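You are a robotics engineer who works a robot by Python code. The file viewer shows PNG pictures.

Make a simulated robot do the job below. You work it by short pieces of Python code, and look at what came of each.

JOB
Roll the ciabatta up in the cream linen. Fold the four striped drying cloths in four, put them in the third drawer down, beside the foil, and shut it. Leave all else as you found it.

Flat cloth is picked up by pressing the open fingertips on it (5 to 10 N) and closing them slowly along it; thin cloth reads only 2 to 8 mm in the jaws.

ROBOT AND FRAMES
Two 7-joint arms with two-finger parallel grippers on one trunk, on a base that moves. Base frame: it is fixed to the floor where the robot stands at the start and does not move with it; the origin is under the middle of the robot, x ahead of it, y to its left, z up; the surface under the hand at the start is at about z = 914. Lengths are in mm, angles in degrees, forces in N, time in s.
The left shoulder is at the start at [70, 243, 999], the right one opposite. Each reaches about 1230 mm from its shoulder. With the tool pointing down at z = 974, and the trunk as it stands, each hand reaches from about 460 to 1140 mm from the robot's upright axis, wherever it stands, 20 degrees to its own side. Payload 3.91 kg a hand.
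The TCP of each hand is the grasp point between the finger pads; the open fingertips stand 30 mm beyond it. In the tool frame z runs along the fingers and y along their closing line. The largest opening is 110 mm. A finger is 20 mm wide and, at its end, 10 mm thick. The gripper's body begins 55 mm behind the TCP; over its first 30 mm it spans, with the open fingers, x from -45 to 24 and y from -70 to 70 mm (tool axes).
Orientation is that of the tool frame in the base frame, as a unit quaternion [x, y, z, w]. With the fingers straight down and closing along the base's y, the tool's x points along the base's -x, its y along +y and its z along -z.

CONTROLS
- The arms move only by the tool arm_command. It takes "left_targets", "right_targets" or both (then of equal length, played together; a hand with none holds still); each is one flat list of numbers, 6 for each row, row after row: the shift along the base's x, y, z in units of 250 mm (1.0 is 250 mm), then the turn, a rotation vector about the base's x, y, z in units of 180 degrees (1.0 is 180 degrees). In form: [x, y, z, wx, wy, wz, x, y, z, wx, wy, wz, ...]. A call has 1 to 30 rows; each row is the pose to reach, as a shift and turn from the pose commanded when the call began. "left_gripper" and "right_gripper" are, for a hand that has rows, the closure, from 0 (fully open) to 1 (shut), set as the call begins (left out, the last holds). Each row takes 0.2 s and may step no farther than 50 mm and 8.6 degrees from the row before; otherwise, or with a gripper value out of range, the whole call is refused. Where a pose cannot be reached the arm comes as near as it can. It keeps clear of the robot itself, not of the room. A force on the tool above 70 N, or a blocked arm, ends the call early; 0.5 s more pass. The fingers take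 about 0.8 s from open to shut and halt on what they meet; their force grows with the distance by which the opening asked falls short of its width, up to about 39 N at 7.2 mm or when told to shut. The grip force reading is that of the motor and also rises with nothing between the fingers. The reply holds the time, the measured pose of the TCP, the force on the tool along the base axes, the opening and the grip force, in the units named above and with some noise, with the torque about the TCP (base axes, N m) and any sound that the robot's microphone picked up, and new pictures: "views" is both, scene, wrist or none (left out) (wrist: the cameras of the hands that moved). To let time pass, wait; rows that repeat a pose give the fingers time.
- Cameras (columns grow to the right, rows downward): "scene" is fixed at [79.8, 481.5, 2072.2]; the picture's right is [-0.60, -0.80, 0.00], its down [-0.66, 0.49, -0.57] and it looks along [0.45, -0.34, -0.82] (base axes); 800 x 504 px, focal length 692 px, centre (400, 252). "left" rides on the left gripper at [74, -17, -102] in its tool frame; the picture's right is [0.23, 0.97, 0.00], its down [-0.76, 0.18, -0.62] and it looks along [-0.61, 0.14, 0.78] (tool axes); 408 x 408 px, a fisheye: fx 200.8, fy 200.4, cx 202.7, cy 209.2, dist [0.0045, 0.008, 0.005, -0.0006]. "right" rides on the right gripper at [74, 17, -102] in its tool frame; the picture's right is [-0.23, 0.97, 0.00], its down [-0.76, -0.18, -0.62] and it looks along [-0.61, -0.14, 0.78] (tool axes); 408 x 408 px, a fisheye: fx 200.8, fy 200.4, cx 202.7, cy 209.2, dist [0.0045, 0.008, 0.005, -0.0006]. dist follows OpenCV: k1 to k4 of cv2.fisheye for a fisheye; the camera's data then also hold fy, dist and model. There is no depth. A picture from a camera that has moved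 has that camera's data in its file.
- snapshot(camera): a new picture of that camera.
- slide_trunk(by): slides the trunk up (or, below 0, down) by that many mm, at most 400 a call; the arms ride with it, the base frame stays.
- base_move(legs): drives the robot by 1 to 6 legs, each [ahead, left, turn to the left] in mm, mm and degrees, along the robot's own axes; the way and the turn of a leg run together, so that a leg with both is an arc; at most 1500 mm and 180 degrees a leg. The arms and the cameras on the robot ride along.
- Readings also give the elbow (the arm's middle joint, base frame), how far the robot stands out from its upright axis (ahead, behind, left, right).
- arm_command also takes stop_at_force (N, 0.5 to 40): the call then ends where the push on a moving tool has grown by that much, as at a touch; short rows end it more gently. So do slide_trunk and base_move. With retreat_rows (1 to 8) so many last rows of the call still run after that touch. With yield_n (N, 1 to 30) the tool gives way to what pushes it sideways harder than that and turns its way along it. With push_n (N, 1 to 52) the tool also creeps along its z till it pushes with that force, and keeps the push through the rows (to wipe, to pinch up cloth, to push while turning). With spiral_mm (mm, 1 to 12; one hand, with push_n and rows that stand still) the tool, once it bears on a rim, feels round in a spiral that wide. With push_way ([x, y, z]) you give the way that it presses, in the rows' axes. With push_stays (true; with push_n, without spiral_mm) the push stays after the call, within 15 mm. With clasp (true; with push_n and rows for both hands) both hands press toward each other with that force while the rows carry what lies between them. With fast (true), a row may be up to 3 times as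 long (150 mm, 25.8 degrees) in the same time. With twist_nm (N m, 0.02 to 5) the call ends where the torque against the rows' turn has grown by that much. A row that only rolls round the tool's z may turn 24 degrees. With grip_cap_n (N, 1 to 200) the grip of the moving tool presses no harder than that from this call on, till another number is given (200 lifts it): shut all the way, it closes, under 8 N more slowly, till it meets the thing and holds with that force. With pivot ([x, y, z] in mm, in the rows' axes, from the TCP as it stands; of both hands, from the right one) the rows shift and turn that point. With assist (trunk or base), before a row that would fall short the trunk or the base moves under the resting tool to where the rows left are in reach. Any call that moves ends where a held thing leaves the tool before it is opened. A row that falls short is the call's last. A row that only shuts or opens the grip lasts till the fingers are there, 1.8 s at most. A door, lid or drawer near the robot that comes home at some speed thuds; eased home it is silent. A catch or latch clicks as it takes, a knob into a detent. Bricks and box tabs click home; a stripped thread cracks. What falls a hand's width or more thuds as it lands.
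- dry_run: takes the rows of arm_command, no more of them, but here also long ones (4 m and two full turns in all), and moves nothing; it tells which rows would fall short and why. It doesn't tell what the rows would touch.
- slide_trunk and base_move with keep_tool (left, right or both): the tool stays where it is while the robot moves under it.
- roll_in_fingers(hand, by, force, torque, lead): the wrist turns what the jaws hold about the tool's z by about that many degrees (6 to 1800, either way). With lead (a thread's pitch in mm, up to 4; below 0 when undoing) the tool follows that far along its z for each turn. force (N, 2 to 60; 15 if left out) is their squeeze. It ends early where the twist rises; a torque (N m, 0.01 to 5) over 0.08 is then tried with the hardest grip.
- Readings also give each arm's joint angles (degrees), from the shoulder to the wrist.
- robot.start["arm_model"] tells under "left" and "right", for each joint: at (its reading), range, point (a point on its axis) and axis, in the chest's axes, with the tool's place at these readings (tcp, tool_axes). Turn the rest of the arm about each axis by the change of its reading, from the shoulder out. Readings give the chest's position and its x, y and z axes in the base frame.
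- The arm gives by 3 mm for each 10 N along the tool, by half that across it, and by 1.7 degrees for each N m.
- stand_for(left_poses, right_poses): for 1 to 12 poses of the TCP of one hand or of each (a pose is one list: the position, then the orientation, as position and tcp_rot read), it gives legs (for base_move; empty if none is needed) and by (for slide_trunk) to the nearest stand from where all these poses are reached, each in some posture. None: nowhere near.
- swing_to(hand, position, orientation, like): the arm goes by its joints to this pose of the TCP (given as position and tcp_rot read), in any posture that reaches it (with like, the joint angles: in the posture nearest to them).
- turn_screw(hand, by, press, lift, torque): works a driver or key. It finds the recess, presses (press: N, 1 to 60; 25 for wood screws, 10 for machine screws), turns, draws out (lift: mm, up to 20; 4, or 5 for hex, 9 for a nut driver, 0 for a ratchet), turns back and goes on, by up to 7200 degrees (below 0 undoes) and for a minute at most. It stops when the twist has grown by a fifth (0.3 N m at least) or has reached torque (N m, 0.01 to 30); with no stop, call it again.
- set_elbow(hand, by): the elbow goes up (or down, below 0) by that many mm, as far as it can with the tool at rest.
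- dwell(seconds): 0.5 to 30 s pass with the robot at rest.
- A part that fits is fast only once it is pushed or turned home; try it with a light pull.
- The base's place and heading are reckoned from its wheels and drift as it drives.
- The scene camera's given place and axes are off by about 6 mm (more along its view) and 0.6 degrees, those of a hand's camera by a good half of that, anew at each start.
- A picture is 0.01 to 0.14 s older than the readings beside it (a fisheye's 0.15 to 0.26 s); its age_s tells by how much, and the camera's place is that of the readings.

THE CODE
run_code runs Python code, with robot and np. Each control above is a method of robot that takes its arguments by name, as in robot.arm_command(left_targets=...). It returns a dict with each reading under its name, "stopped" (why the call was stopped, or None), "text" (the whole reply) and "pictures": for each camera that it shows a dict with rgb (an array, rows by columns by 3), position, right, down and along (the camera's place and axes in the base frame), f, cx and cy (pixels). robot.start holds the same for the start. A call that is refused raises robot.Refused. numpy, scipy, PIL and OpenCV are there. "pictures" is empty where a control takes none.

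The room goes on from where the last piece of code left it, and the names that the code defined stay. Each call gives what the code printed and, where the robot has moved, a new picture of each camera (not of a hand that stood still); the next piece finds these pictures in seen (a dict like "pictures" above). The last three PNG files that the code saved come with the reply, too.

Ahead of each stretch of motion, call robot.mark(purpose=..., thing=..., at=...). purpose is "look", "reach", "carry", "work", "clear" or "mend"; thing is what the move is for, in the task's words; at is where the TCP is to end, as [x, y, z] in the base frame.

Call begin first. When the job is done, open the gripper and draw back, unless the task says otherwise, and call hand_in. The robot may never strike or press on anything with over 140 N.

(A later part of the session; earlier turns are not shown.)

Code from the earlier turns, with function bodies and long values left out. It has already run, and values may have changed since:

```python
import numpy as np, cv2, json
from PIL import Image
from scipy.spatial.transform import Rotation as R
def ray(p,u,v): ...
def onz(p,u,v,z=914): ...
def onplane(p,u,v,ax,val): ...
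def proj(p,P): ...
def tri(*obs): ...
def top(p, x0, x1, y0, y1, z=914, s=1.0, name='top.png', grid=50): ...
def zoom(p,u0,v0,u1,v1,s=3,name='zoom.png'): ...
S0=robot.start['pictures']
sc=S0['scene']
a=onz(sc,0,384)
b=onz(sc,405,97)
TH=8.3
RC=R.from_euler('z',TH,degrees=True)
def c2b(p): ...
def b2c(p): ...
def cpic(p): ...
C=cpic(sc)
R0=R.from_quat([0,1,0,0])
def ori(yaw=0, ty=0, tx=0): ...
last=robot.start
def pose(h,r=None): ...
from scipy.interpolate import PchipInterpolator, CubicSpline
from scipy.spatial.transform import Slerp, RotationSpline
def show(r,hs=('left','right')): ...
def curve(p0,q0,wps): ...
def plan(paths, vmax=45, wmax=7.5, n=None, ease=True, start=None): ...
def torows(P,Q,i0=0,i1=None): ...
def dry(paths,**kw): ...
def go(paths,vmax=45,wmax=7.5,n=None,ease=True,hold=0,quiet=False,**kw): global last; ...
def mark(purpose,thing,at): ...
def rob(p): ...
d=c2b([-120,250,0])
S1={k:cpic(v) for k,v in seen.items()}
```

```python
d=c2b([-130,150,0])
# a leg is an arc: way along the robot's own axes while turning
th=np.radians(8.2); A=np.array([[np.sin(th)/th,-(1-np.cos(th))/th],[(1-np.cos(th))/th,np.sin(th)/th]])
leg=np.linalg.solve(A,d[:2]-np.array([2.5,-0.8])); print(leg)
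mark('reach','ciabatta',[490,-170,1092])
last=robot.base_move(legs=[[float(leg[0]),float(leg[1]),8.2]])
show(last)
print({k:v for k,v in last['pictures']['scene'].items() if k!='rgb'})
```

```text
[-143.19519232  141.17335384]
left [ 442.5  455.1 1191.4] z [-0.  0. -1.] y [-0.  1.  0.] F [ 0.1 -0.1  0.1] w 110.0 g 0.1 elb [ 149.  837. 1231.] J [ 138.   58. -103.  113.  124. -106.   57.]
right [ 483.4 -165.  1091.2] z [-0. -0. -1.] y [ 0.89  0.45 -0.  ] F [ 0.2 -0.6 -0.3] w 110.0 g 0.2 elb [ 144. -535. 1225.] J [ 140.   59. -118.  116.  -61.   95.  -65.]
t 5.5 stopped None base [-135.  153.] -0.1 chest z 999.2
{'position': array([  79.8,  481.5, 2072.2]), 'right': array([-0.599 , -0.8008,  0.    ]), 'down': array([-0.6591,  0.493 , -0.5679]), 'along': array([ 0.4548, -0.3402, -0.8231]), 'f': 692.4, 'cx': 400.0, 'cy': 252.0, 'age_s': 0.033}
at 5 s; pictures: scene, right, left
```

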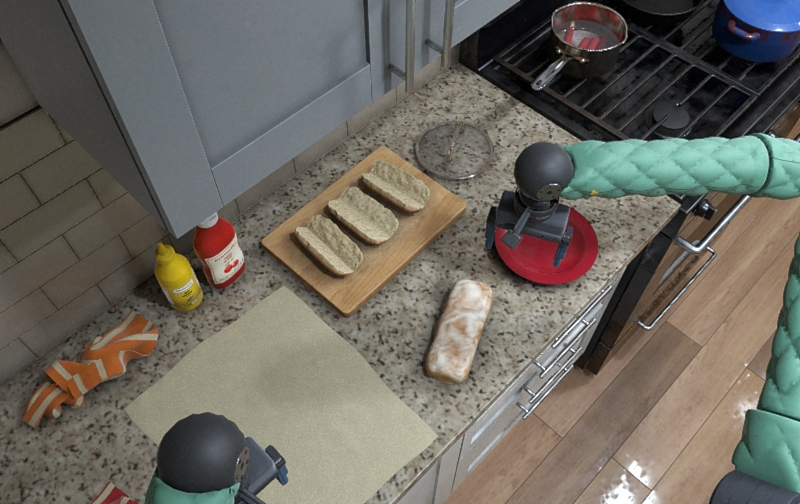

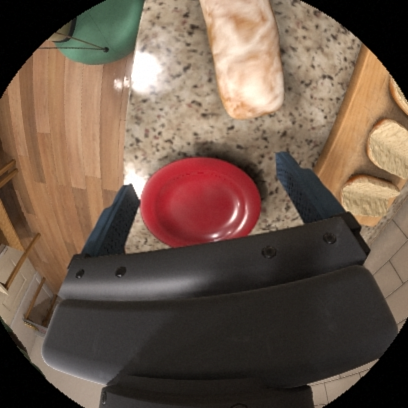

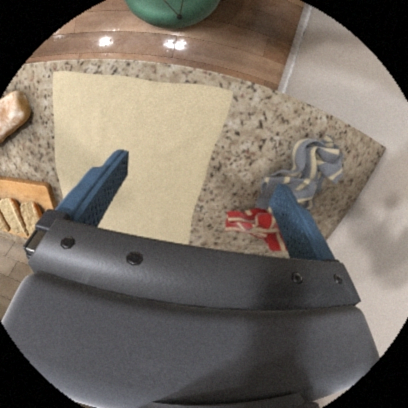

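```python
S2={k:cpic(v) for k,v in seen.items()}
top(S2['left'],250,1050,-200,1100,name='top.png')
print('counter corner',onz(S2['left'],385,149),onz(S2['left'],337,232),'floor',onz(S2['left'],305,5,0),onz(S2['left'],278,88,0))
print('linen',onz(S2['left'],52.5,71),onz(S2['left'],233,91))
a=top(S2['right'],380,640,-220,120,z=944,s=2,name=None,grid=20)
b=top(S2['scene'],380,640,-220,120,z=944,s=2,name=None,grid=20)
c=top(S1['left'],380,640,-220,120,z=944,s=2,name=None,grid=20)
d=top(S2['left'],380,640,-220,120,z=944,s=2,name=None,grid=20)
Image.fromarray(np.vstack([np.hstack([a,b]),np.hstack([c,d])])).save('z1.png')
```

```text
counter corner [359.7 921.8 914. ] [654.7 946.3 914. ] floor [-296.4  912.9    0. ] [312.2 912.3   0. ]
linen [385.9 132.4 914. ] [385.9 497.8 914. ]
at 5 s; pictures: top.png, z1.png
```

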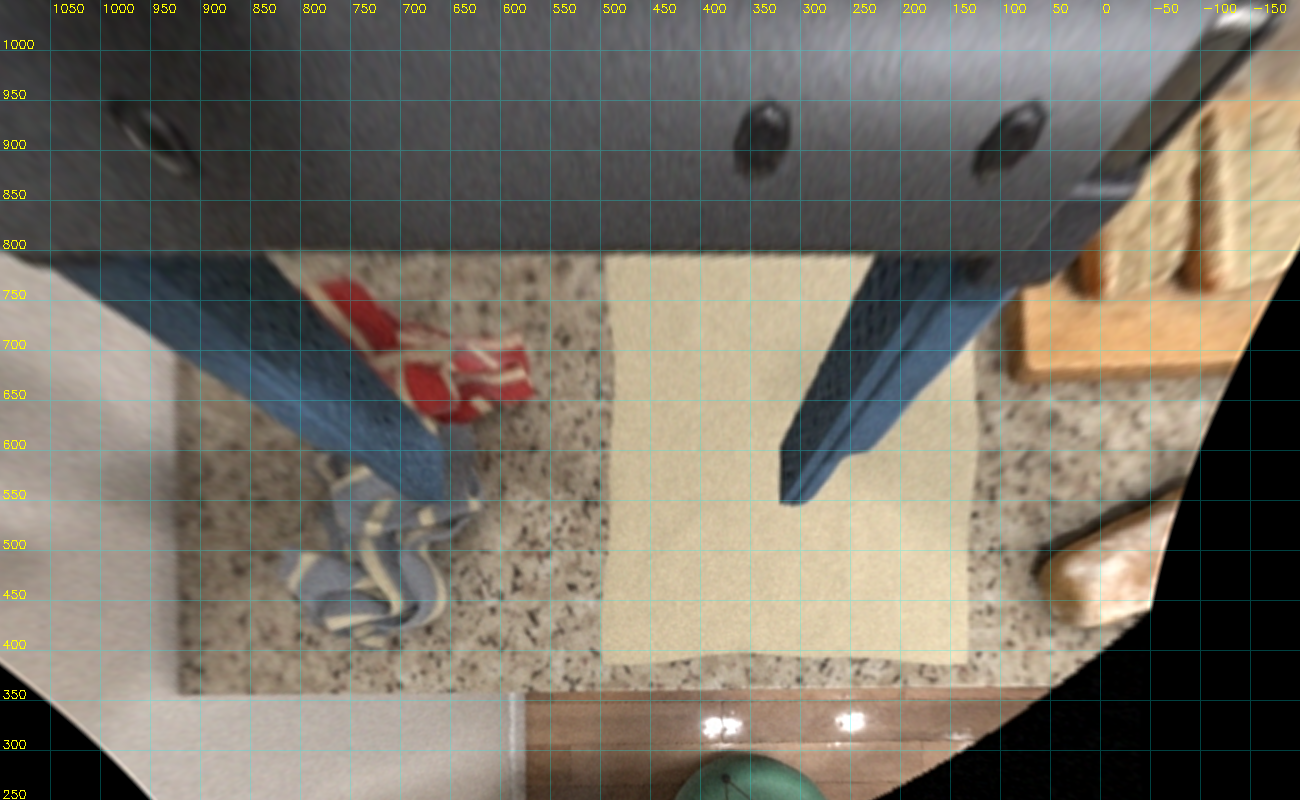

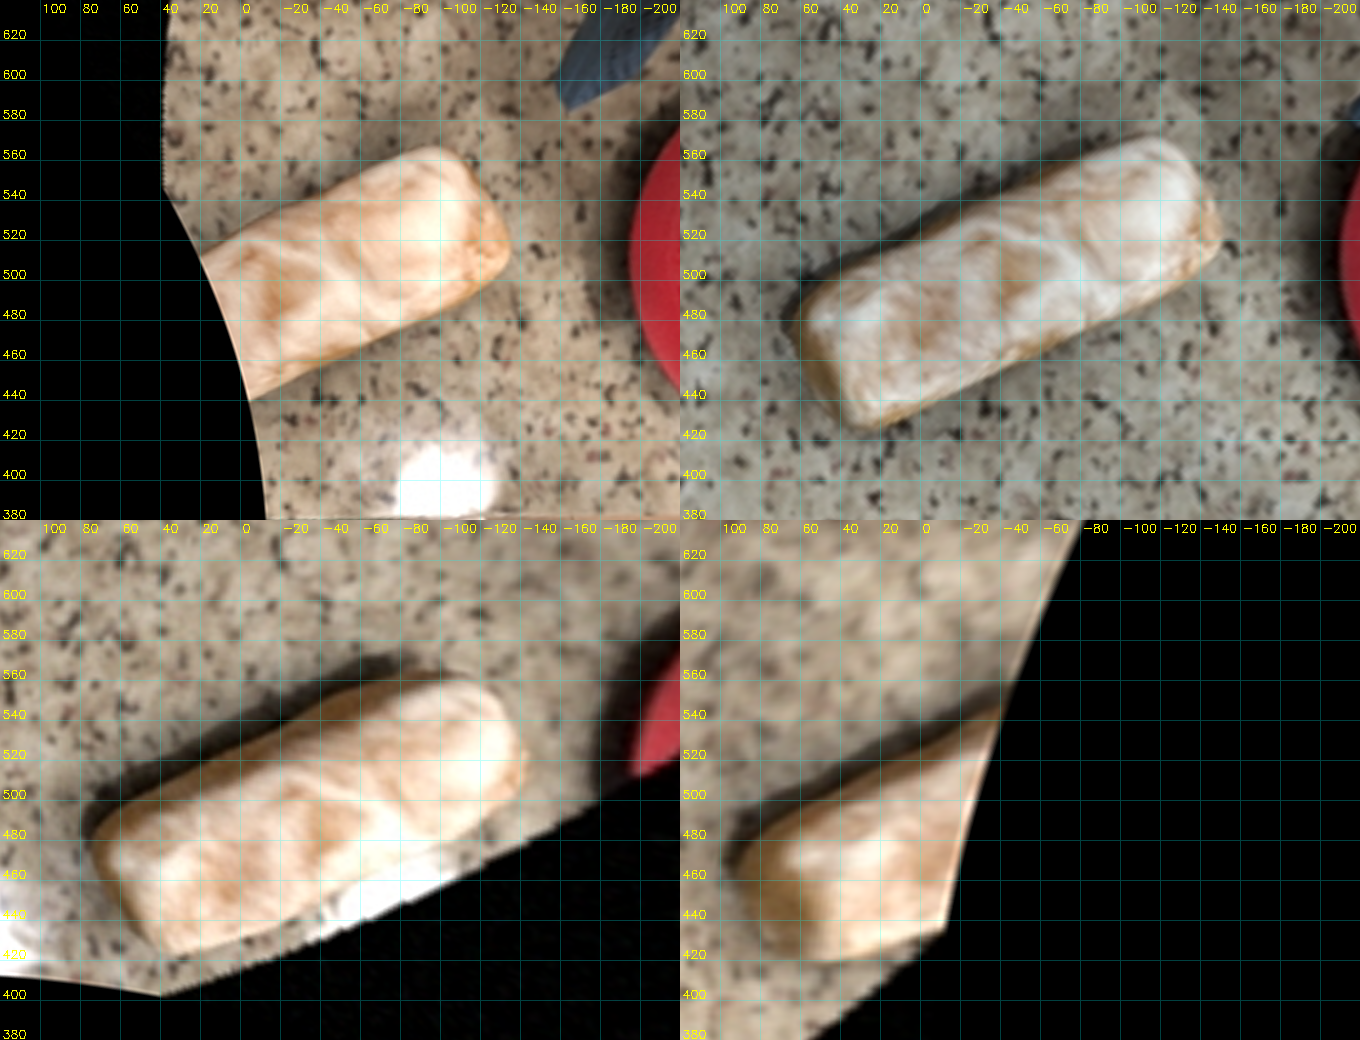

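```python
print(last['stands out'])
AM=robot.start['arm_model']
def fk(h,J):
    m=AM[h]; Rm=np.eye(3); t=np.zeros(3); pts=[]; axs=[]
    for i in range(7):
        p=np.array(m['point'][i]);a=np.array(m['axis'][i]);a=a/np.linalg.norm(a)
        pts.append(Rm@p+t); axs.append(Rm@a)
        Ri=R.from_rotvec(a*np.radians(J[i]-m['at'][i])).as_matrix()
        t=t+Rm@(p-Ri@p); Rm=Rm@Ri
    return Rm@np.array(m['tcp'])+t, Rm@np.array(m['tool_axes']).T, np.array(pts), np.array(axs)
def chest(r=None):
    r=r or last
    return b2c(r['chest position']), RC.inv().as_matrix()@np.array(r['chest axes']).T
def fkw(h,J,ch=None):
    c,A=ch or chest(); p,Rm,pts,axs=fk(h,J)
    return A@p+c, A@Rm, pts@A.T+c, axs@A.T
for h in ('left','right'):
    p,Rm,pts,axs=fkw(h,last[h+'_joint angles']); print(h,np.round(p),np.round(pts))
def jac(h,J,ch=None):
    p,Rm,pts,axs=fkw(h,J,ch)
    return np.vstack([np.cross(axs,p-pts).T/300,axs.T]),p,Rm,pts
def ik(h,J,P,Q,ch=None,it=60):
    J=np.array(J,float)
    for i in range(it):
        A,p,Rm,pts=jac(h,J,ch)
        e=np.r_[(np.asarray(P)-p)/300,(Q*R.from_matrix(Rm).inv()).as_rotvec()]
        if np.linalg.norm(e)<1e-4: break
        d=A.T@np.linalg.solve(A@A.T+1e-4*np.eye(6),e)
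        J+=np.degrees(d*min(1,0.15/np.abs(d).max()))
    return J,np.linalg.norm(e)
def nullscan(h,J,P,Q,ch=None,step=8):
    J,e=ik(h,J,P,Q,ch); rg=np.array(AM[h]['range']); out=[]
    for sg in (1,-1):
        Jk=J.copy(); prev=None; o=[]
        for k in range(30):
            A,p,Rm,pts=jac(h,Jk,ch); nv=np.linalg.svd(A)[2][-1]
            if prev is None: nv*=sg*np.sign(nv[0])
            elif nv@prev<0: nv=-nv
            prev=nv
            ok=np.all((Jk>rg[:,0])&(Jk<rg[:,1]))
            o.append((np.round(Jk),np.round(pts[3]),ok))
            if not ok and k>3: break
            Jk,e=ik(h,Jk+nv*step,P,Q,ch)
        out=o[::-1]+out if sg==1 else out+o[1:]
    return out
for o in nullscan('left',last['left_joint angles'],*pose('left'),step=12): print(*o)
print()
for o in nullscan('left',last['left_joint angles'],[410,430,944],ori(),step=12): print(*o)
```

```text
[690.0, 270.0, 770.0, 780.0]
left [ 432.  455. 1197.] [[ -68.  310. 1000.]
 [ -68.  396. 1000.]
 [ -12.  534. 1064.]
 [ 147.  837. 1231.]
 [ 253.  729. 1295.]
 [ 430.  455. 1387.]
 [ 431.  455. 1332.]]
right [ 473. -165. 1098.] [[ -67.   -2. 1000.]
 [ -67.  -89. 1000.]
 [ -14. -228. 1064.]
 [ 141. -535. 1226.]
 [ 264. -431. 1258.]
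 [ 472. -165. 1288.]
 [ 472. -165. 1233.]]
[ 171.   40. -152.  112.  141.  -83.   36.] [  25.  728. 1418.] False
[ 167.   44. -145.  112.  137.  -87.   41.] [  47.  760. 1385.] True
[ 163.   49. -137.  112.  134.  -91.   45.] [  69.  786. 1351.] True
[ 157.   52. -129.  112.  131.  -95.   48.] [  91.  805. 1319.] True
[ 151.   55. -121.  112.  128.  -98.   51.] [ 112.  819. 1288.] True
[ 144.   56. -112.  112.  126. -102.   54.] [ 133.  828. 1259.] True
[ 137.   58. -104.  112.  124. -105.   56.] [ 153.  834. 1231.] True
[ 131.   58.  -95.  112.  122. -109.   59.] [ 173.  837. 1204.] True
[ 124.   58.  -86.  112.  121. -112.   61.] [ 193.  837. 1177.] True
[ 117.   58.  -78.  112.  119. -116.   63.] [ 213.  835. 1151.] False
[ 110.   57.  -69.  112.  118. -119.   65.] [ 234.  829. 1124.] False

[ 156.   47. -151.  131.  119.  -64.   54.] [ 115.  782. 1334.] False
[ 151.   52. -144.  131.  116.  -70.   57.] [ 125.  811. 1291.] True
[ 145.   56. -137.  131.  113.  -75.   60.] [ 135.  832. 1250.] True
[ 139.   59. -129.  131.  111.  -79.   62.] [ 145.  847. 1212.] True
[ 132.   62. -121.  131.  109.  -84.   63.] [ 154.  858. 1178.] True
[ 125.   63. -112.  131.  108.  -87.   64.] [ 162.  865. 1146.] True
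[ 118.   64. -104.  131.  106.  -91.   65.] [ 170.  869. 1116.] True
[110.  65. -95. 131. 105. -94.  66.] [ 178.  871. 1088.] True
[103.  65. -87. 131. 104. -98.  67.] [ 186.  871. 1060.] True
[  95.   65.  -78.  131.  103. -101.   68.] [ 194.  870. 1032.] True
[  88.   64.  -70.  131.  102. -104.   69.] [ 202.  866. 1002.] True
[  80.   62.  -61.  131.  100. -108.   70.] [212. 860. 971.] True
[  73.   60.  -53.  131.   99. -113.   70.] [222. 850. 937.] True
[  67.   57.  -45.  131.   98. -117.   71.] [233. 836. 900.] False
at 5 s; pictures: none, as the robot has not moved
```

```python
def mkchest(u,v,hd,z=999):
    A=R.from_euler('z',hd,degrees=True).as_matrix()
    return np.array([u,v,z])+A@np.array([7,0,0]),A
JL=last['left_joint angles'];JR=last['right_joint angles']
for st in [(-150,40,0),(-200,40,0),(-150,0,15),(-150,-30,25),(-200,0,15),(-100,-50,25)]:
    ch=mkchest(*st); print(st)
    for h,J,ps in (('left',JL,[(400,430,944),(400,600,944),(500,730,960),(680,650,960),(810,430,944),(880,800,960),(500,400,1250)]),('right',JR,[(400,200,944),(400,400,944),(810,200,944),(600,310,960),(810,450,944),(500,-40,944)])):
        s=''
        for P in ps:
            Jk,e=ik(h,J,P,ori(),ch)
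            if e>1e-2: s+=f' {P[:2]}:far'; continue
            o=[x for x in nullscan(h,Jk,P,ori(),ch,step=15) if np.all((x[0][:6]>np.array(AM[h]['range'])[:6,0])&(x[0][:6]<np.array(AM[h]['range'])[:6,1]))]
            s+=f' {P[:2]}:{int(max(x[1][1] for x in o)) if o else None}/{len(o)}'
        print('  ',h,s)
```

```text
(-150, 40, 0)
   left  (400, 430):800/10 (400, 600):822/14 (500, 730):814/10 (680, 650):744/8 (810, 430):607/9 (880, 800):far (500, 400):705/5
   right  (400, 200):-12/14 (400, 400):31/11 (810, 200):-64/11 (600, 310):-17/11 (810, 450):far (500, -40):-362/10
(-200, 40, 0)
   left  (400, 430):787/10 (400, 600):816/11 (500, 730):802/9 (680, 650):713/9 (810, 430):557/10 (880, 800):far (500, 400):683/5
   right  (400, 200):-44/13 (400, 400):4/10 (810, 200):-9/13 (600, 310):-6/11 (810, 450):far (500, -40):-349/10
(-150, 0, 15)
   left  (400, 430):760/9 (400, 600):785/9 (500, 730):768/9 (680, 650):673/9 (810, 430):516/10 (880, 800):far (500, 400):657/6
   right  (400, 200):-113/12 (400, 400):43/12 (810, 200):-131/9 (600, 310):-76/10 (810, 450):far (500, -40):-453/9
(-150, -30, 25)
   left  (400, 430):722/9 (400, 600):745/9 (500, 730):719/8 (680, 650):599/10 (810, 430):401/19 (880, 800):far (500, 400):609/6
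   right  (400, 200):-160/11 (400, 400):9/11 (810, 200):-155/9 (600, 310):-90/10 (810, 450):far (500, -40):-502/9
(-200, 0, 15)
   left  (400, 430):745/9 (400, 600):775/9 (500, 730):750/9 (680, 650):629/9 (810, 430):419/28 (880, 800):far (500, 400):632/6
   right  (400, 200):-146/11 (400, 400):46/12 (810, 200):-99/10 (600, 310):-65/10 (810, 450):far (500, -40):-440/9
(-100, -50, 25)
   left  (400, 430):720/9 (400, 600):735/9 (500, 730):717/8 (680, 650):625/9 (810, 430):481/11 (880, 800):far (500, 400):619/6
   right  (400, 200):-158/11 (400, 400):27/12 (810, 200):-179/9 (600, 310):-98/10 (810, 450):103/13 (500, -40):-490/10
at 5 s; pictures: none, as the robot has not moved
```

```python
def drive(u,v,hd,**kw):
    global last
    x,y,h=last['robot x, y, heading']; d=c2b([u,v,0])-np.array([x,y,0]); dl=R.from_euler('z',-h,degrees=True).apply(d)[:2]
    dh=hd+TH-h; th=np.radians(dh)
    A=np.eye(2) if abs(th)<1e-4 else np.array([[np.sin(th)/th,-(1-np.cos(th))/th],[(1-np.cos(th))/th,np.sin(th)/th]])
    leg=np.linalg.solve(A,dl)
    last=robot.base_move(legs=[[float(leg[0]),float(leg[1]),float(dh)]],**kw); show(last)
mark('reach','ciabatta',[516,-194,1092])
drive(-140,35,8)
```

```text
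left [ 389.4  415.2 1191.9] z [-0.  0. -1.] y [-0.15  0.99  0.  ] F [0.  0.  0.2] w 110.0 g 0.1 elb [  45.  752. 1231.] J [ 138.   58. -103.  113.  124. -106.   57.]
right [ 518.7 -192.5 1091.1] z [-0. -0. -1.] y [ 0.82  0.58 -0.  ] F [ 0.   0.1 -0.3] w 110.0 g 0.2 elb [ 236. -606. 1225.] J [ 141.   59. -118.  116.  -61.   95.  -65.]
t 7.2 stopped None base [-141.   35.] 8.4 chest z 999.2
at 7 s; pictures: scene, right, left
```

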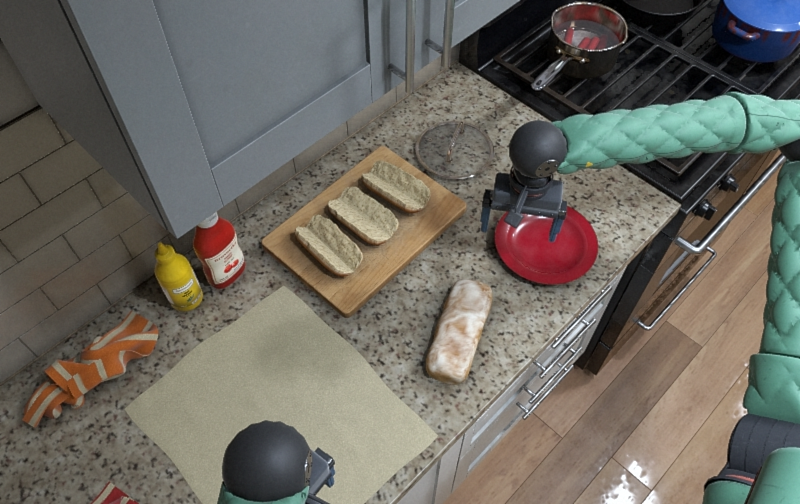

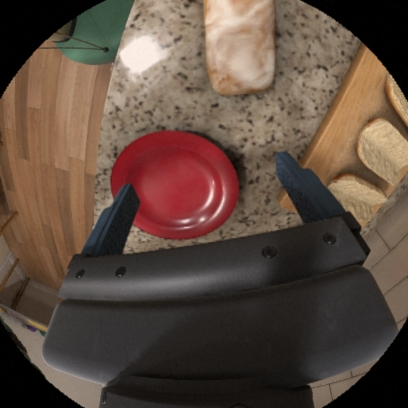

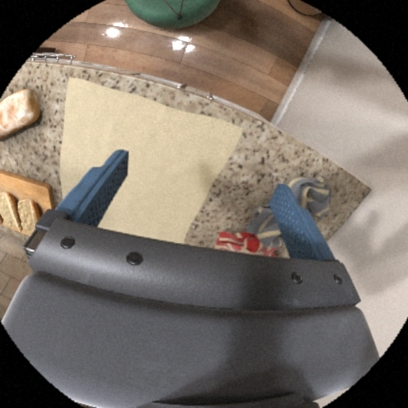

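```python
from scipy.optimize import least_squares
S3={k:cpic(v) for k,v in seen.items()}
S0c={k:cpic(v) for k,v in S0.items()}
def gray(im):
    g=cv2.cvtColor(im,cv2.COLOR_RGB2GRAY).astype(np.float32)
    g=np.log(g+10)
    return cv2.GaussianBlur(g,(0,0),1.2)-cv2.GaussianBlur(g,(0,0),8)
X0,X1,Y0,Y1=340,1060,-650,960
def matches(p,ref,half=22,srch=22,thr=0.62,stepm=20):
    a=gray(top(p,X0,X1,Y0,Y1,name=None,grid=0)); b=gray(top(ref,X0,X1,Y0,Y1,name=None,grid=0)); out=[]
    for r in range(half+srch,a.shape[0]-half-srch,stepm):
        for c in range(half+srch,a.shape[1]-half-srch,stepm):
            u,v=X1-r,Y1-c
            if u<390 or u>1000 or v<-590: continue
            if 640<u<960 and -290<v<115: continue
            if 390<u<640 and -450<v<95: 
                if v<-170 or abs((u-497)+0.45*(v+42))<75: continue
            if 690<u<930 and -480<v<-260: continue
            if u>850 and 100<v<660: continue
            if 370<u<840 and 105<v<520: continue
            t=a[r-half:r+half+1,c-half:c+half+1]
            if t.std()<0.04 or np.abs(t).max()>1.3: continue
            m=cv2.matchTemplate(b[r-half-srch:r+half+srch+1,c-half-srch:c+half+srch+1],t,cv2.TM_CCOEFF_NORMED)
            i,j=np.unravel_index(m.argmax(),m.shape)
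            if m.max()<thr or min(i,j)==0 or max(i,j)==2*srch: continue
            di=0.5*(m[i-1,j]-m[i+1,j])/(m[i-1,j]-2*m[i,j]+m[i+1,j]); dj=0.5*(m[i,j-1]-m[i,j+1])/(m[i,j-1]-2*m[i,j]+m[i,j+1])
            out.append((proj(p,[u,v,914]),proj(ref,[u-(i+di-srch),v-(j+dj-srch),914]),(u,v,-(i+di-srch),-(j+dj-srch),m.max())))
    return out
REF=dict(S3['scene']); REF['rgb']=np.median(np.stack([S['scene']['rgb'] for S in (S0c,S1,S2,S3)]+[S2['scene']['rgb']]),0).astype(np.uint8)
M=[]
for S,st in ((S0c,0),(S1,0),(S2,1),(S3,2)):
    for h in ('left','right'):
        m=matches(S[h],REF); M.append((S[h],h,st,m))
        if m: print(h,st,len(m),np.round(np.median([x[2] for x in m],0),1),np.round(np.std([x[2] for x in m],0),1))
```

```text
left 0 34 [ 9.76e+02 -7.40e+01  9.90e+00 -1.12e+01  9.00e-01] [8.700e+01 3.313e+02 6.000e-01 4.000e+00 1.000e-01]
right 0 110 [ 776.  -524.     7.6  -16.9    0.9] [1.561e+02 1.669e+02 4.400e+00 2.700e+00 1.000e-01]
left 0 103 [636.   96.    8.8 -10.5   0.9] [1.102e+02 3.043e+02 1.100e+00 4.100e+00 1.000e-01]
right 0 64 [ 556.  -504.     5.   -17.1    0.9] [1.537e+02 6.780e+01 2.700e+00 2.200e+00 1.000e-01]
left 1 66 [616.   76.    9.1 -12.1   0.9] [8.920e+01 2.331e+02 4.000e-01 1.500e+00 1.000e-01]
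right 1 47 [576.  -84.    7.1 -15.4   0.9] [97.8 87.7  2.3  4.7  0.1]
left 2 52 [596.   56.    8.  -10.7   0.9] [6.110e+01 1.097e+02 6.000e-01 1.200e+00 1.000e-01]
right 2 38 [606.  -84.    6.9 -15.4   0.9] [85.6 67.7  1.7  1.6  0.1]
at 7 s; pictures: none, as the robot has not moved
```

```python
np.set_printoptions(suppress=True,linewidth=200)
def rays(p,uv):
    uv=np.asarray(uv,float)
    xd=(uv[:,0]-p['cx'])/p['f']; yd=(uv[:,1]-p['cy'])/p.get('fy',p['f'])
    if 'model' in p:
        td=np.hypot(xd,yd);k=p['dist'];t=td.copy()
        for i in range(8): t=td/(1+k[0]*t**2+k[1]*t**4+k[2]*t**6+k[3]*t**8)
        s=np.sin(t)/np.maximum(td,1e-9); c=np.stack([xd*s,yd*s,np.cos(t)],1)
    else: c=np.stack([xd,yd,np.ones_like(xd)],1)
    return c@np.array([p['right'],p['down'],p['along']])
def fixcam(p,x,odo=None):
    q=dict(p); A=np.array([p['right'],p['down'],p['along']]).T
    pos=p['position']+A@x[:3]; A=A@R.from_rotvec(np.radians(x[3:6])).as_matrix()
    if odo is not None:
        Ro=R.from_euler('z',odo[2],degrees=True).as_matrix(); c=np.array([500,100,0.]); pos=Ro@(pos-c)+c+np.array([odo[0],odo[1],0]); A=Ro@A
    q['position']=pos;q['right'],q['down'],q['along']=A.T
    return q
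def hit(p,uv,z):
    d=rays(p,uv); return p['position']+d*((z-p['position'][2])/d[:,2])[:,None]
def resid(x):
    xs,xl,xr=x[:6],x[6:12],x[12:18]; z=914+x[18]; od={0:x[19:22],1:x[22:25],2:np.zeros(3)}
    sc=fixcam(REF,xs); out=[]
    for p,h,st,m in M:
        q=fixcam(p,xl if h=='left' else xr,od[st])
        P=hit(sc,[a[1] for a in m],z)
        out.append((proj(q,P)-np.array([a[0] for a in m])).ravel()/0.6)
    pr=np.r_[xs/[5,5,8,.5,.5,.5],xl/[3,3,4,.35,.35,.35],xr/[3,3,4,.35,.35,.35],x[18]/2,x[19:22]/[3,3,.3],x[22:25]/[2,2,.2]]
    return np.r_[np.concatenate(out),pr]
sol=least_squares(resid,np.zeros(25),loss='soft_l1'); x=sol.x
print(np.round(x[:6],2),np.round(x[6:12],2),np.round(x[12:18],2),np.round(x[18:],2),np.median(np.abs(sol.fun))*0.6)
CAL={'scene':x[:6],'left':x[6:12],'right':x[12:18]}
def pics(src=None):
    src=src or seen
    return {k:fixcam(cpic(v),CAL[k]) for k,v in src.items()}
P3=pics()
top(P3['scene'],340,1060,-300,750,name='top.png',s=1.3)
a=top(P3['right'],380,640,-220,120,z=950,s=2,name=None,grid=20)
b=top(P3['scene'],380,640,-220,120,z=950,s=2,name=None,grid=20)
l1=fixcam(S1['left'],CAL['left'],x[19:22]); r2=fixcam(S2['right'],CAL['right'],x[22:25])
c=top(l1,380,640,-220,120,z=950,s=2,name=None,grid=20)
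d=top(r2,380,640,-220,120,z=950,s=2,name=None,grid=20)
Image.fromarray(np.vstack([np.hstack([a,b]),np.hstack([c,d])])).save('z1.png')
```

```text
[-4.77  2.65 -5.69 -0.41 -0.16 -0.51] [ 2.91  0.83  6.76 -0.03 -0.26 -0.2 ] [ 0.21  2.31 -1.2  -0.    0.01  0.25] [-0.4  -0.47  1.55  0.38 -0.08 -0.27  0.07] 0.10650495559531237
at 7 s; pictures: top.png, z1.png
```

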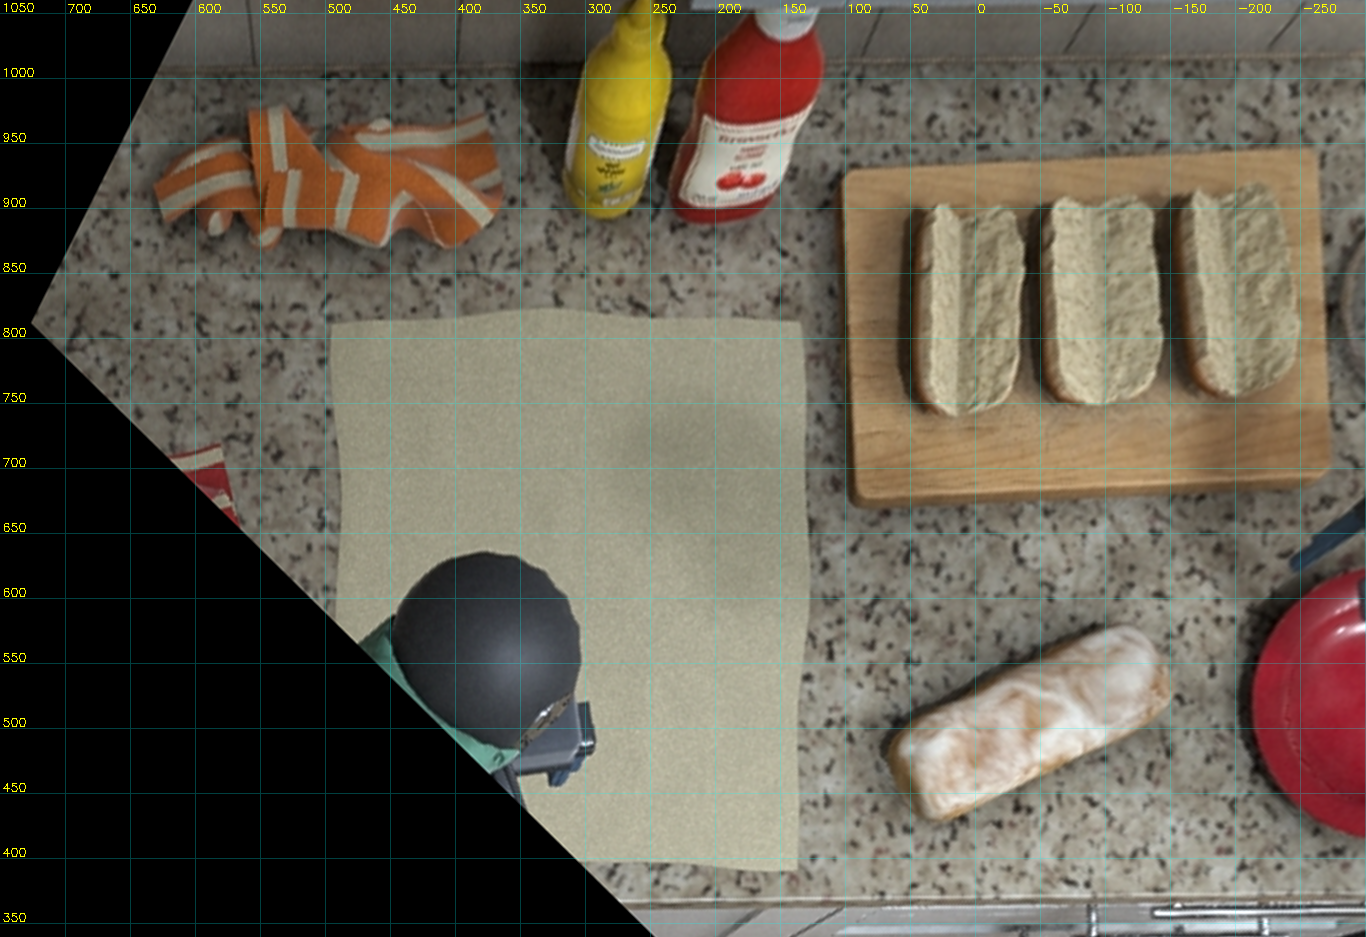

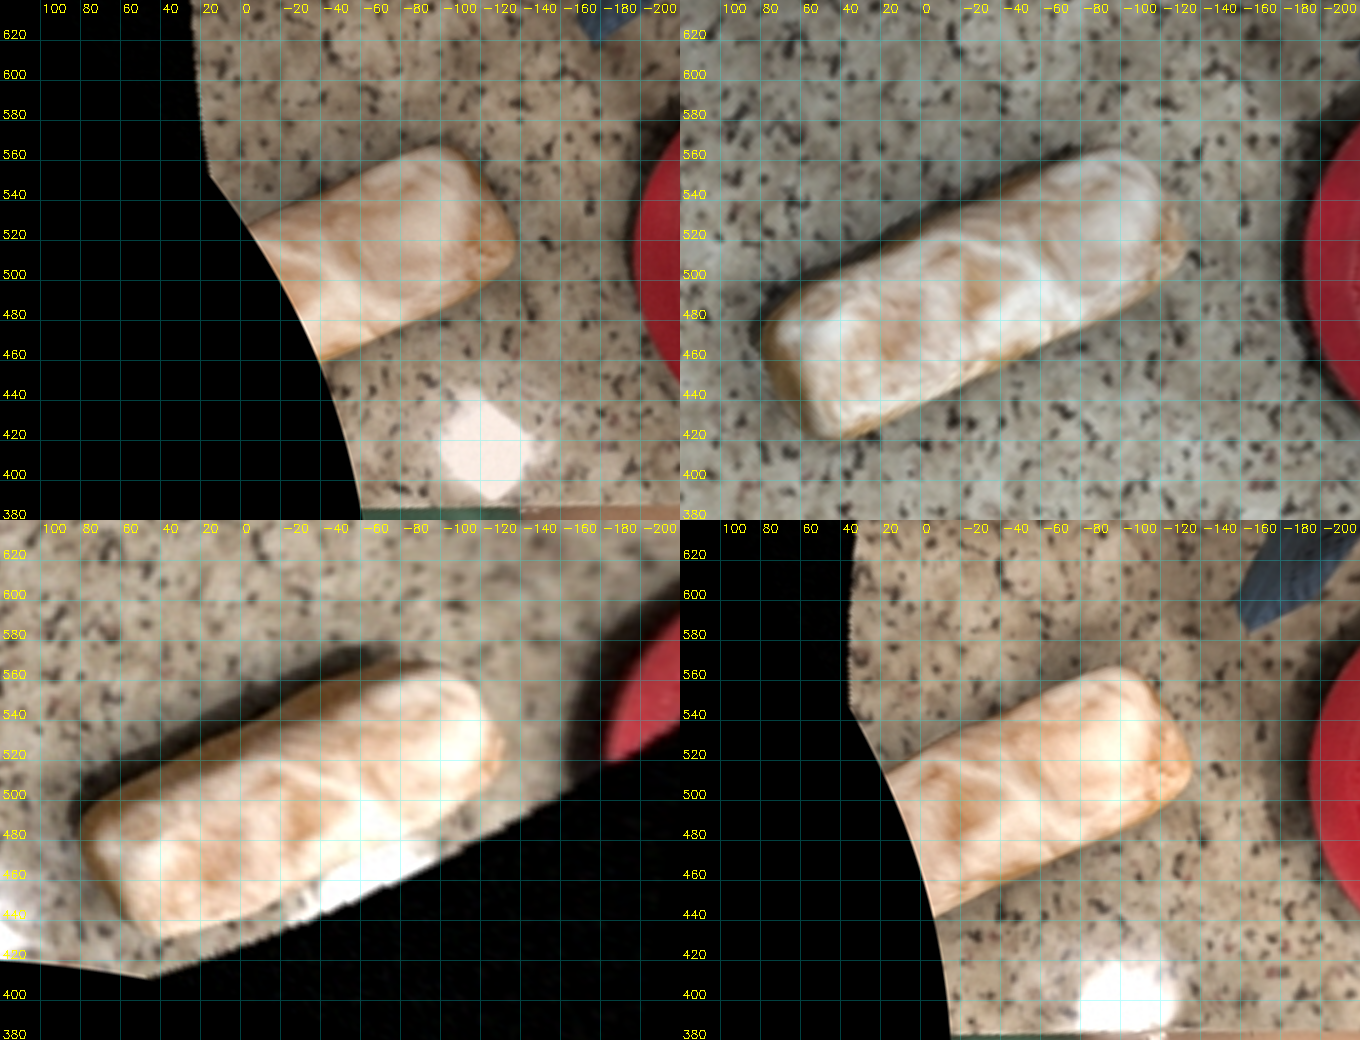

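```python
mark('reach','ciabatta',[496,-31,951])
go({'right':[([498,-45,1030],ori(-64)),([496,-31,990],ori(-65)),([496,-31,951],ori(-65))]},vmax=35)
def grip(h,c,n=1,**kw):
    global last
    hs=[h] if isinstance(h,str) else h
    a={}
    for k in hs: a[k+'_targets']=[0.]*6*n; a[k+'_gripper']=c
    last=robot.arm_command(**a,**kw); show(last,hs); return last
grip('right',1,grip_cap_n=7)
```

```text
right [495.8 -29.7 951. ] z [ 0. -0. -1.] y [0.91 0.42 0.  ] F [-0.2  0.1  0. ] w 110.0 g 0.0 elb [ 335. -496. 1257.] J [ 131.   44. -121.  123.  -66.   75.  -39.]
t 9.9 stopped None base [-141.   35.] 8.4 chest z 999.0
   right joints allow a turn about the tool's z of: [220.0, -140.0]
right [496.3 -30.1 950.8] z [-0. -0. -1.] y [ 0.91  0.42 -0.01] F [-0.7 -0.7  0.4] w 79.9 g 6.3 elb [ 336. -496. 1255.] J [ 131.   44. -121.  122.  -66.   76.  -39.]
t 12.9 stopped None base [-141.   35.] 8.4 chest z 999.1
   right joints allow a turn about the tool's z of: [220.0, -140.0]
at 13 s; pictures: scene, right
```

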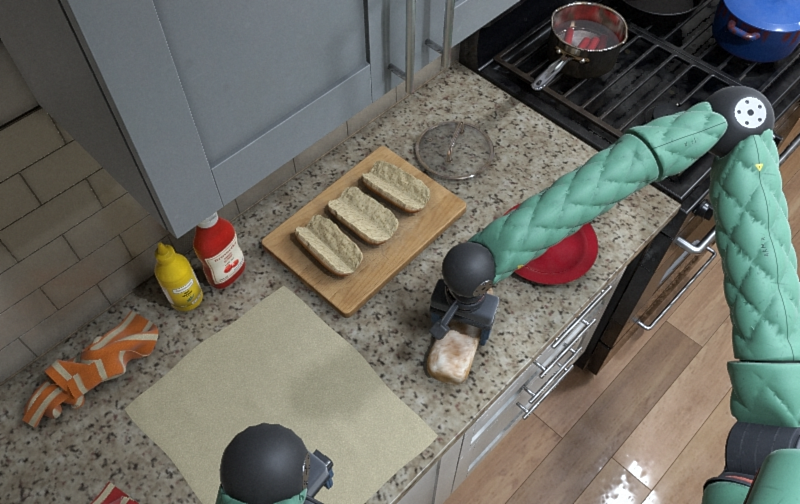

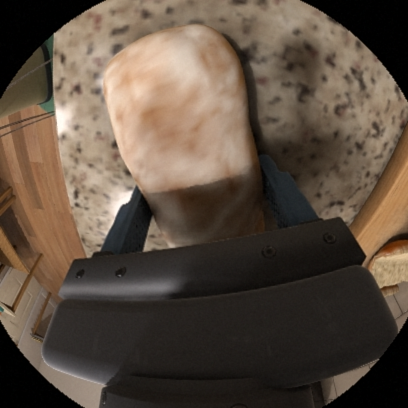

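```python
mark('carry','ciabatta',[642,313,953])
go({'right':[([498,-24,995],ori(-66)),([570,140,1015],ori(-78)),([640,308,990],ori(-90)),([642,313,962],ori(-90))]},vmax=38)
go({'right':[([642,313,950],ori(-90))]},vmax=4,stop_at_force=2.5)
```

```text
right [641.9 313.2 961.7] z [ 0. -0. -1.] y [ 1. -0.  0.] F [ 0.1 -0.1 -1.2] w 80.1 g 6.1 elb [ 436. -141. 1264.] J [ 121.    5. -117.   79.  -55.   75.  -20.]
t 16.3 stopped None base [-141.   35.] 8.4 chest z 999.6
   right joints allow a turn about the tool's z of: [210.0, -160.0]
right [641.9 312.6 951.8] z [ 0. -0. -1.] y [ 1. -0.  0.] F [0.2 0.6 0. ] w 80.1 g 6.4 elb [ 438. -142. 1259.] J [ 120.    5. -117.   80.  -55.   75.  -20.]
t 17.8 stopped stopped in row 4 (right hand): the force on the tool changed by as much as was asked; the commanded pose now lies on the row's line, as far along as the tool got base [-141.   35.] 8.4 chest z 999.6
   right joints allow a turn about the tool's z of: [210.0, -160.0] | stopped in row 4 (right hand): the force on the tool changed by as much as was asked; the commanded pose now lies on the row's line, as far along as the tool got
at 18 s; pictures: scene, right
```

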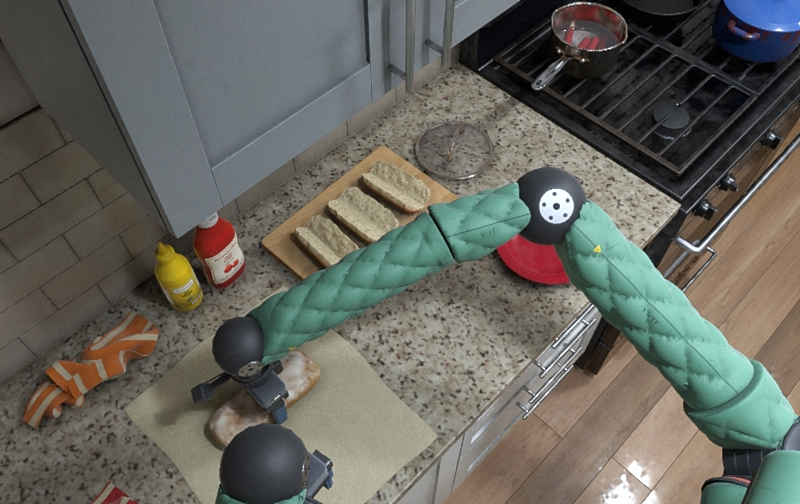

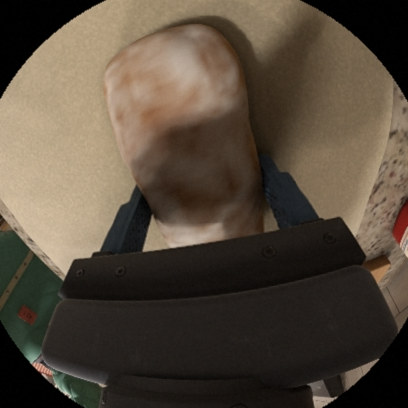

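```python
mark('clear','ciabatta',[642,313,1005])
grip('right',0,grip_cap_n=200)
go({'right':[([642,313,1005],ori(-90))]},vmax=30,quiet=True)
mark('reach','cream linen',[799,175,962])
go({'right':[([720,235,1020],ori(-45)),([797,176,990],ori(0)),([799,175,962],ori(0))],
    'left':[([600,450,1110],ori(3)),([792,453,1000],ori(0)),([799,453,962],ori(0))]},left_gripper=0.45,right_gripper=0.45)
```

```text
right [642.2 313.  951.2] z [-0.  0. -1.] y [ 1. -0. -0.] F [-0.1  0.3  0. ] w 110.0 g 0.1 elb [ 440. -142. 1257.] J [ 120.    5. -117.   79.  -55.   75.  -20.]
t 18.6 stopped None base [-141.   35.] 8.4 chest z 999.6
   right joints allow a turn about the tool's z of: [210.0, -160.0]
right [798.8 174.5 962.3] z [-0. -0. -1.] y [ 0.  1. -0.] F [ 0.3 -0.  -0.1] w 60.4 g 0.0 elb [ 478. -223. 1176.] J [ 110.   15. -108.   66.  -67.   87. -124.]
left [799.3 451.3 962.3] z [ 0.  0. -1.] y [0. 1. 0.] F [0.  0.2 0.1] w 60.9 g 0.1 elb [ 309.  601. 1153.] J [ 110.   31. -109.   64.  108.  -90.   22.]
t 23.8 stopped None base [-141.   35.] 8.4 chest z 1000.3
   left joints allow a turn about the tool's z of: [190.0, -160.0] | right joints allow a turn about the tool's z of: [310.0, -40.0]
at 24 s; pictures: scene, right, left
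```

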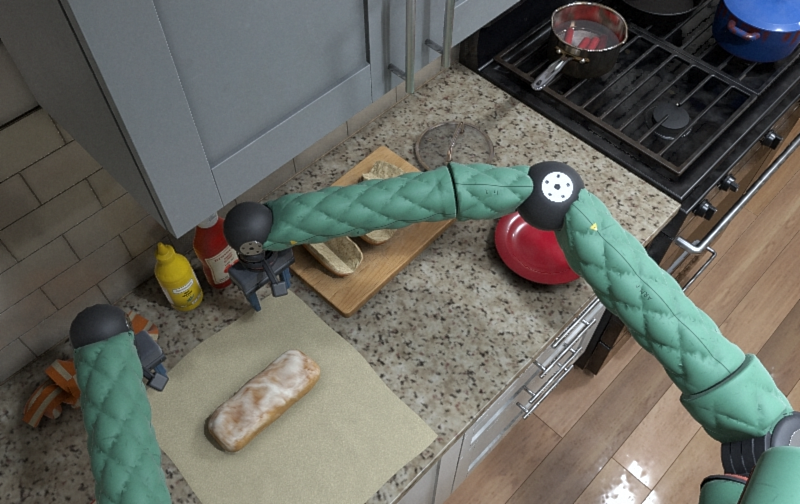

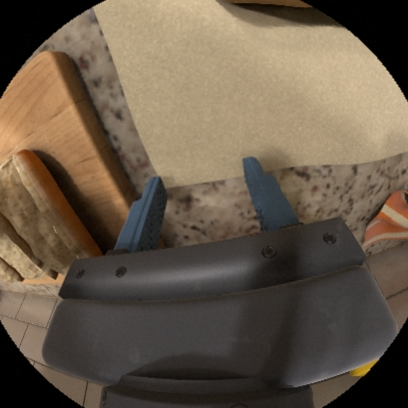

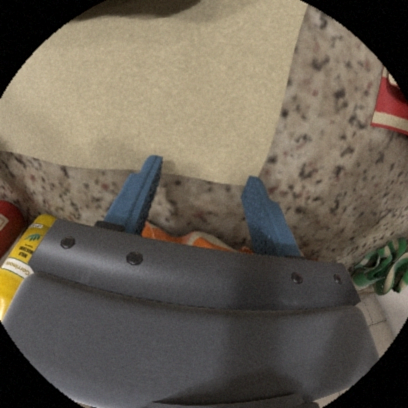

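```python
def fingers(h,r=None,z=None,w=None):
    r=r or last; p,q=pose(h,r); w=r[h+'_width'] if w is None else w; out=[]
    for s in (1,-1):
        c=np.array([[-10,s*w/2,30],[10,s*w/2,30],[10,s*(w/2+10),30],[-10,s*(w/2+10),30]],float)
        P=q.apply(c)+p
        if z is not None: P[:,2]=z
        out.append(P)
    return out
def over(h,s=2,P=None,z=915):
    p=(P or pics())[h]; im=cv2.resize(np.ascontiguousarray(p['rgb']),None,fx=s,fy=s,interpolation=cv2.INTER_CUBIC)
    for zz,col in ((None,(255,255,0)),(z,(255,0,255))):
        for F in fingers(h,z=zz):
            cv2.polylines(im,[np.round((proj(p,F)+0.5)*s-0.5).astype(np.int32)],True,col,1)
    return im
def both(name='z1.png',s=2): Image.fromarray(np.hstack([over('left',s),over('right',s)])).save(name)
both()
P=pics();print(onz(P['right'],164,188),onz(P['left'],249,186))
```

```text
[811.3 135.6 914. ] [809.2 496.5 914. ]
at 24 s; pictures: z1.png
```

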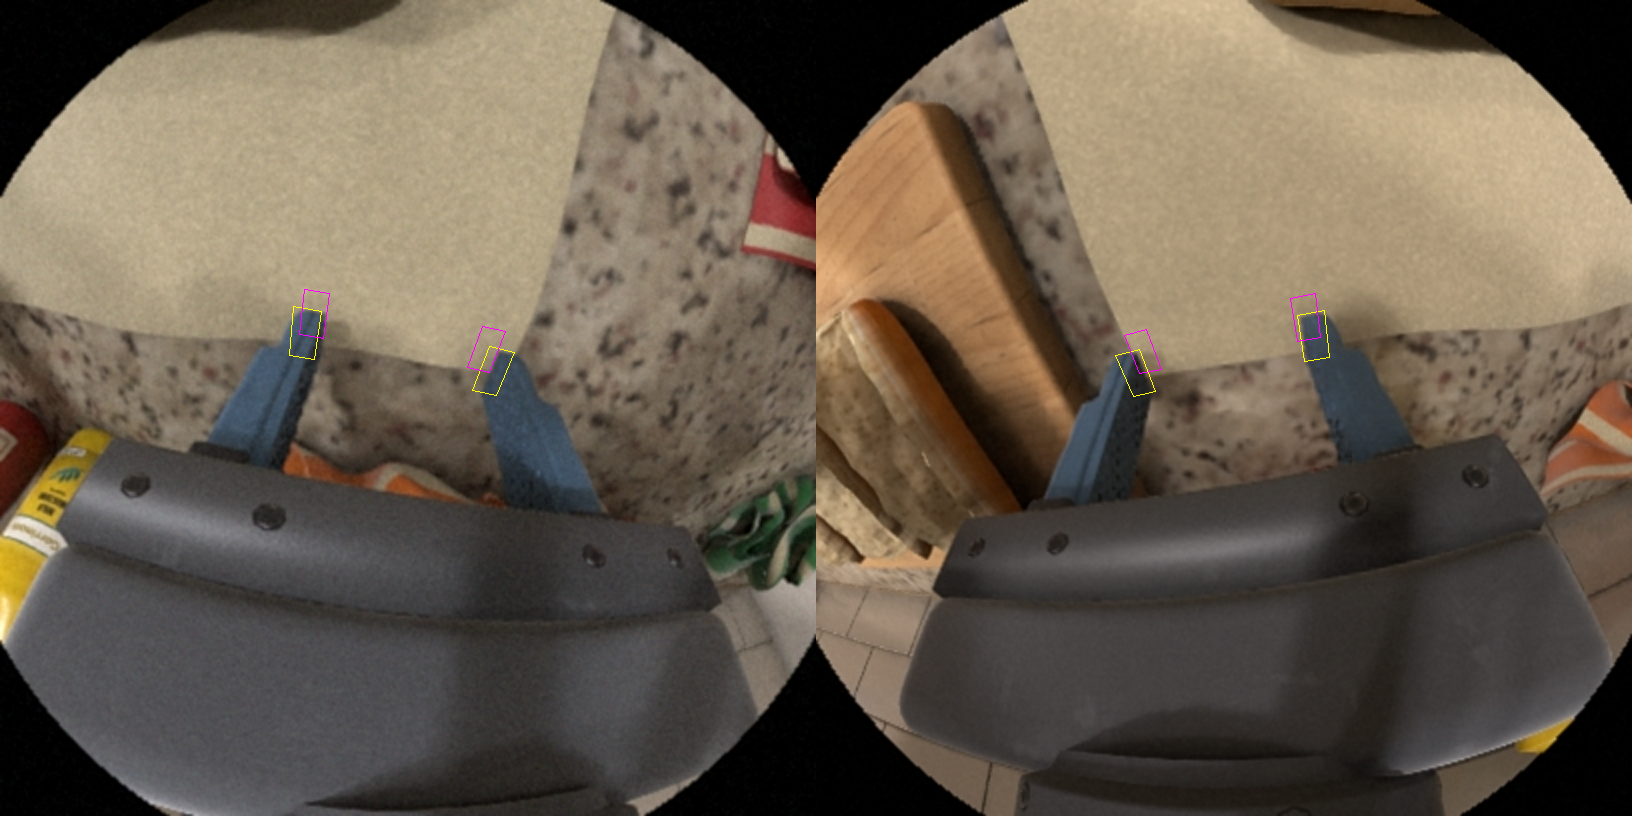

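```python
go({'right':[([797,177,948],ori(0))],'left':[([796,453,948],ori(0))]},vmax=10)
last=robot.arm_command(left_targets=[0.]*6*3,right_targets=[0.]*6*3,push_n=7); show(last)
```

```text
right [796.9 178.  947.5] z [ 0.  0. -1.] y [-0.01  1.    0.  ] F [ 0.2 -0.1 -0.3] w 60.4 g 0.0 elb [ 480. -225. 1169.] J [ 110.   15. -108.   67.  -68.   86. -124.]
left [796.3 453.7 947.6] z [-0. -0. -1.] y [-0.01  1.   -0.  ] F [-0.1  0.1  0.3] w 60.9 g 0.1 elb [ 307.  606. 1146.] J [ 109.   32. -109.   65.  108.  -89.   23.]
t 25.4 stopped None base [-141.   35.] 8.4 chest z 1000.3
   left joints allow a turn about the tool's z of: [190.0, -160.0] | right joints allow a turn about the tool's z of: [310.0, -50.0]
left [796.1 453.6 945.4] z [ 0. -0. -1.] y [-0.01  1.   -0.  ] F [-0.4 -0.6  6.8] w 60.9 g 0.0 elb [ 309.  606. 1143.] J [ 109.   32. -109.   65.  108.  -88.   22.]
right [797.  178.  946.1] z [ 0.  0. -1.] y [-0.01  1.    0.  ] F [-1.9  1.   7.8] w 60.4 g 0.5 elb [ 481. -223. 1167.] J [ 109.   15. -108.   67.  -68.   86. -124.]
t 26.4 stopped None base [-141.   35.] 8.4 chest z 1000.6
   left joints allow a turn about the tool's z of: [190.0, -150.0] | right joints allow a turn about the tool's z of: [310.0, -50.0]
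at 26 s; pictures: scene, right, left
```

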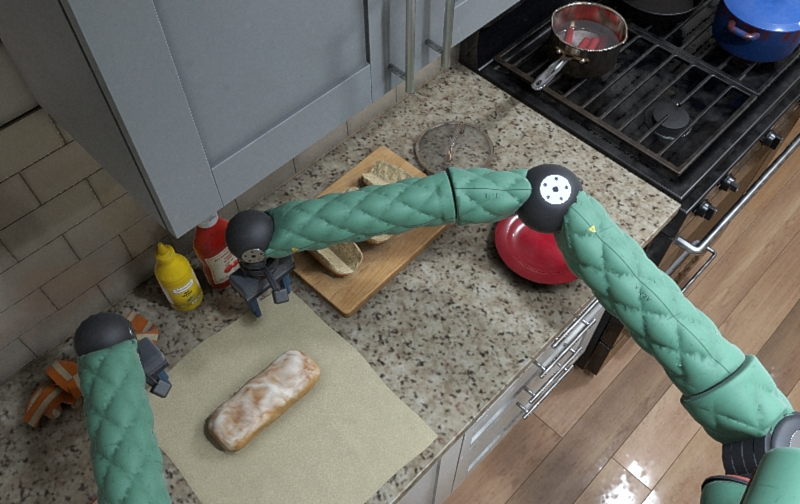

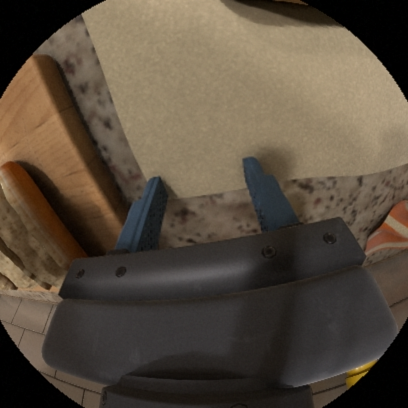

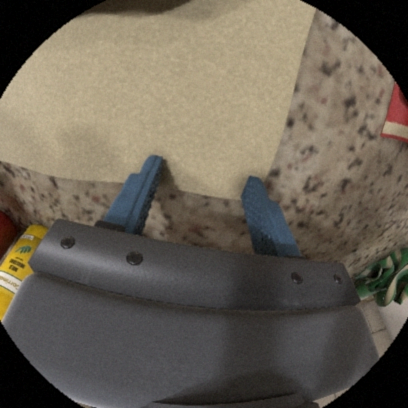

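```python
def shiftrows(d,fr):
    return [float(x) for f in fr for x in list(c2b(np.array(d)*f)/250)+[0,0,0]]
fr=[0.3,0.6,0.85,1,1,1,1]
mark('work','cream linen',[797,202,946])
last=robot.arm_command(left_targets=shiftrows([0,-24,0],fr),right_targets=shiftrows([0,24,0],fr),push_n=7,left_gripper=1,right_gripper=1,grip_cap_n=30,views='wrist'); show(last)
both(P=pics(last['pictures']))
```

```text
left [796.3 429.4 945.4] z [ 0. -0. -1.] y [-0.  1. -0.] F [-0.9  0.2  6.9] w 10.9 g 18.0 elb [ 314.  598. 1143.] J [ 108.   31. -108.   66.  107.  -88.   24.]
right [797.4 202.  946.1] z [ 0.  0. -1.] y [-0.01  1.    0.  ] F [-1.  -0.3  5.9] w 11.1 g 20.1 elb [ 482. -201. 1164.] J [ 109.   12. -108.   64.  -68.   86. -124.]
t 28.1 stopped None base [-141.   35.] 8.4 chest z 1000.5
   left joints allow a turn about the tool's z of: [190.0, -150.0] | right joints allow a turn about the tool's z of: [310.0, -50.0]
Traceback (most recent call last):
  File "code18", line 7, in <module>
    both(P=pics(last['pictures']))
    ~~~~^^^^^^^^^^^^^^^^^^^^^^^^^^
TypeError: both() got an unexpected keyword argument 'P'
at 28 s; pictures: scene, right, left
```

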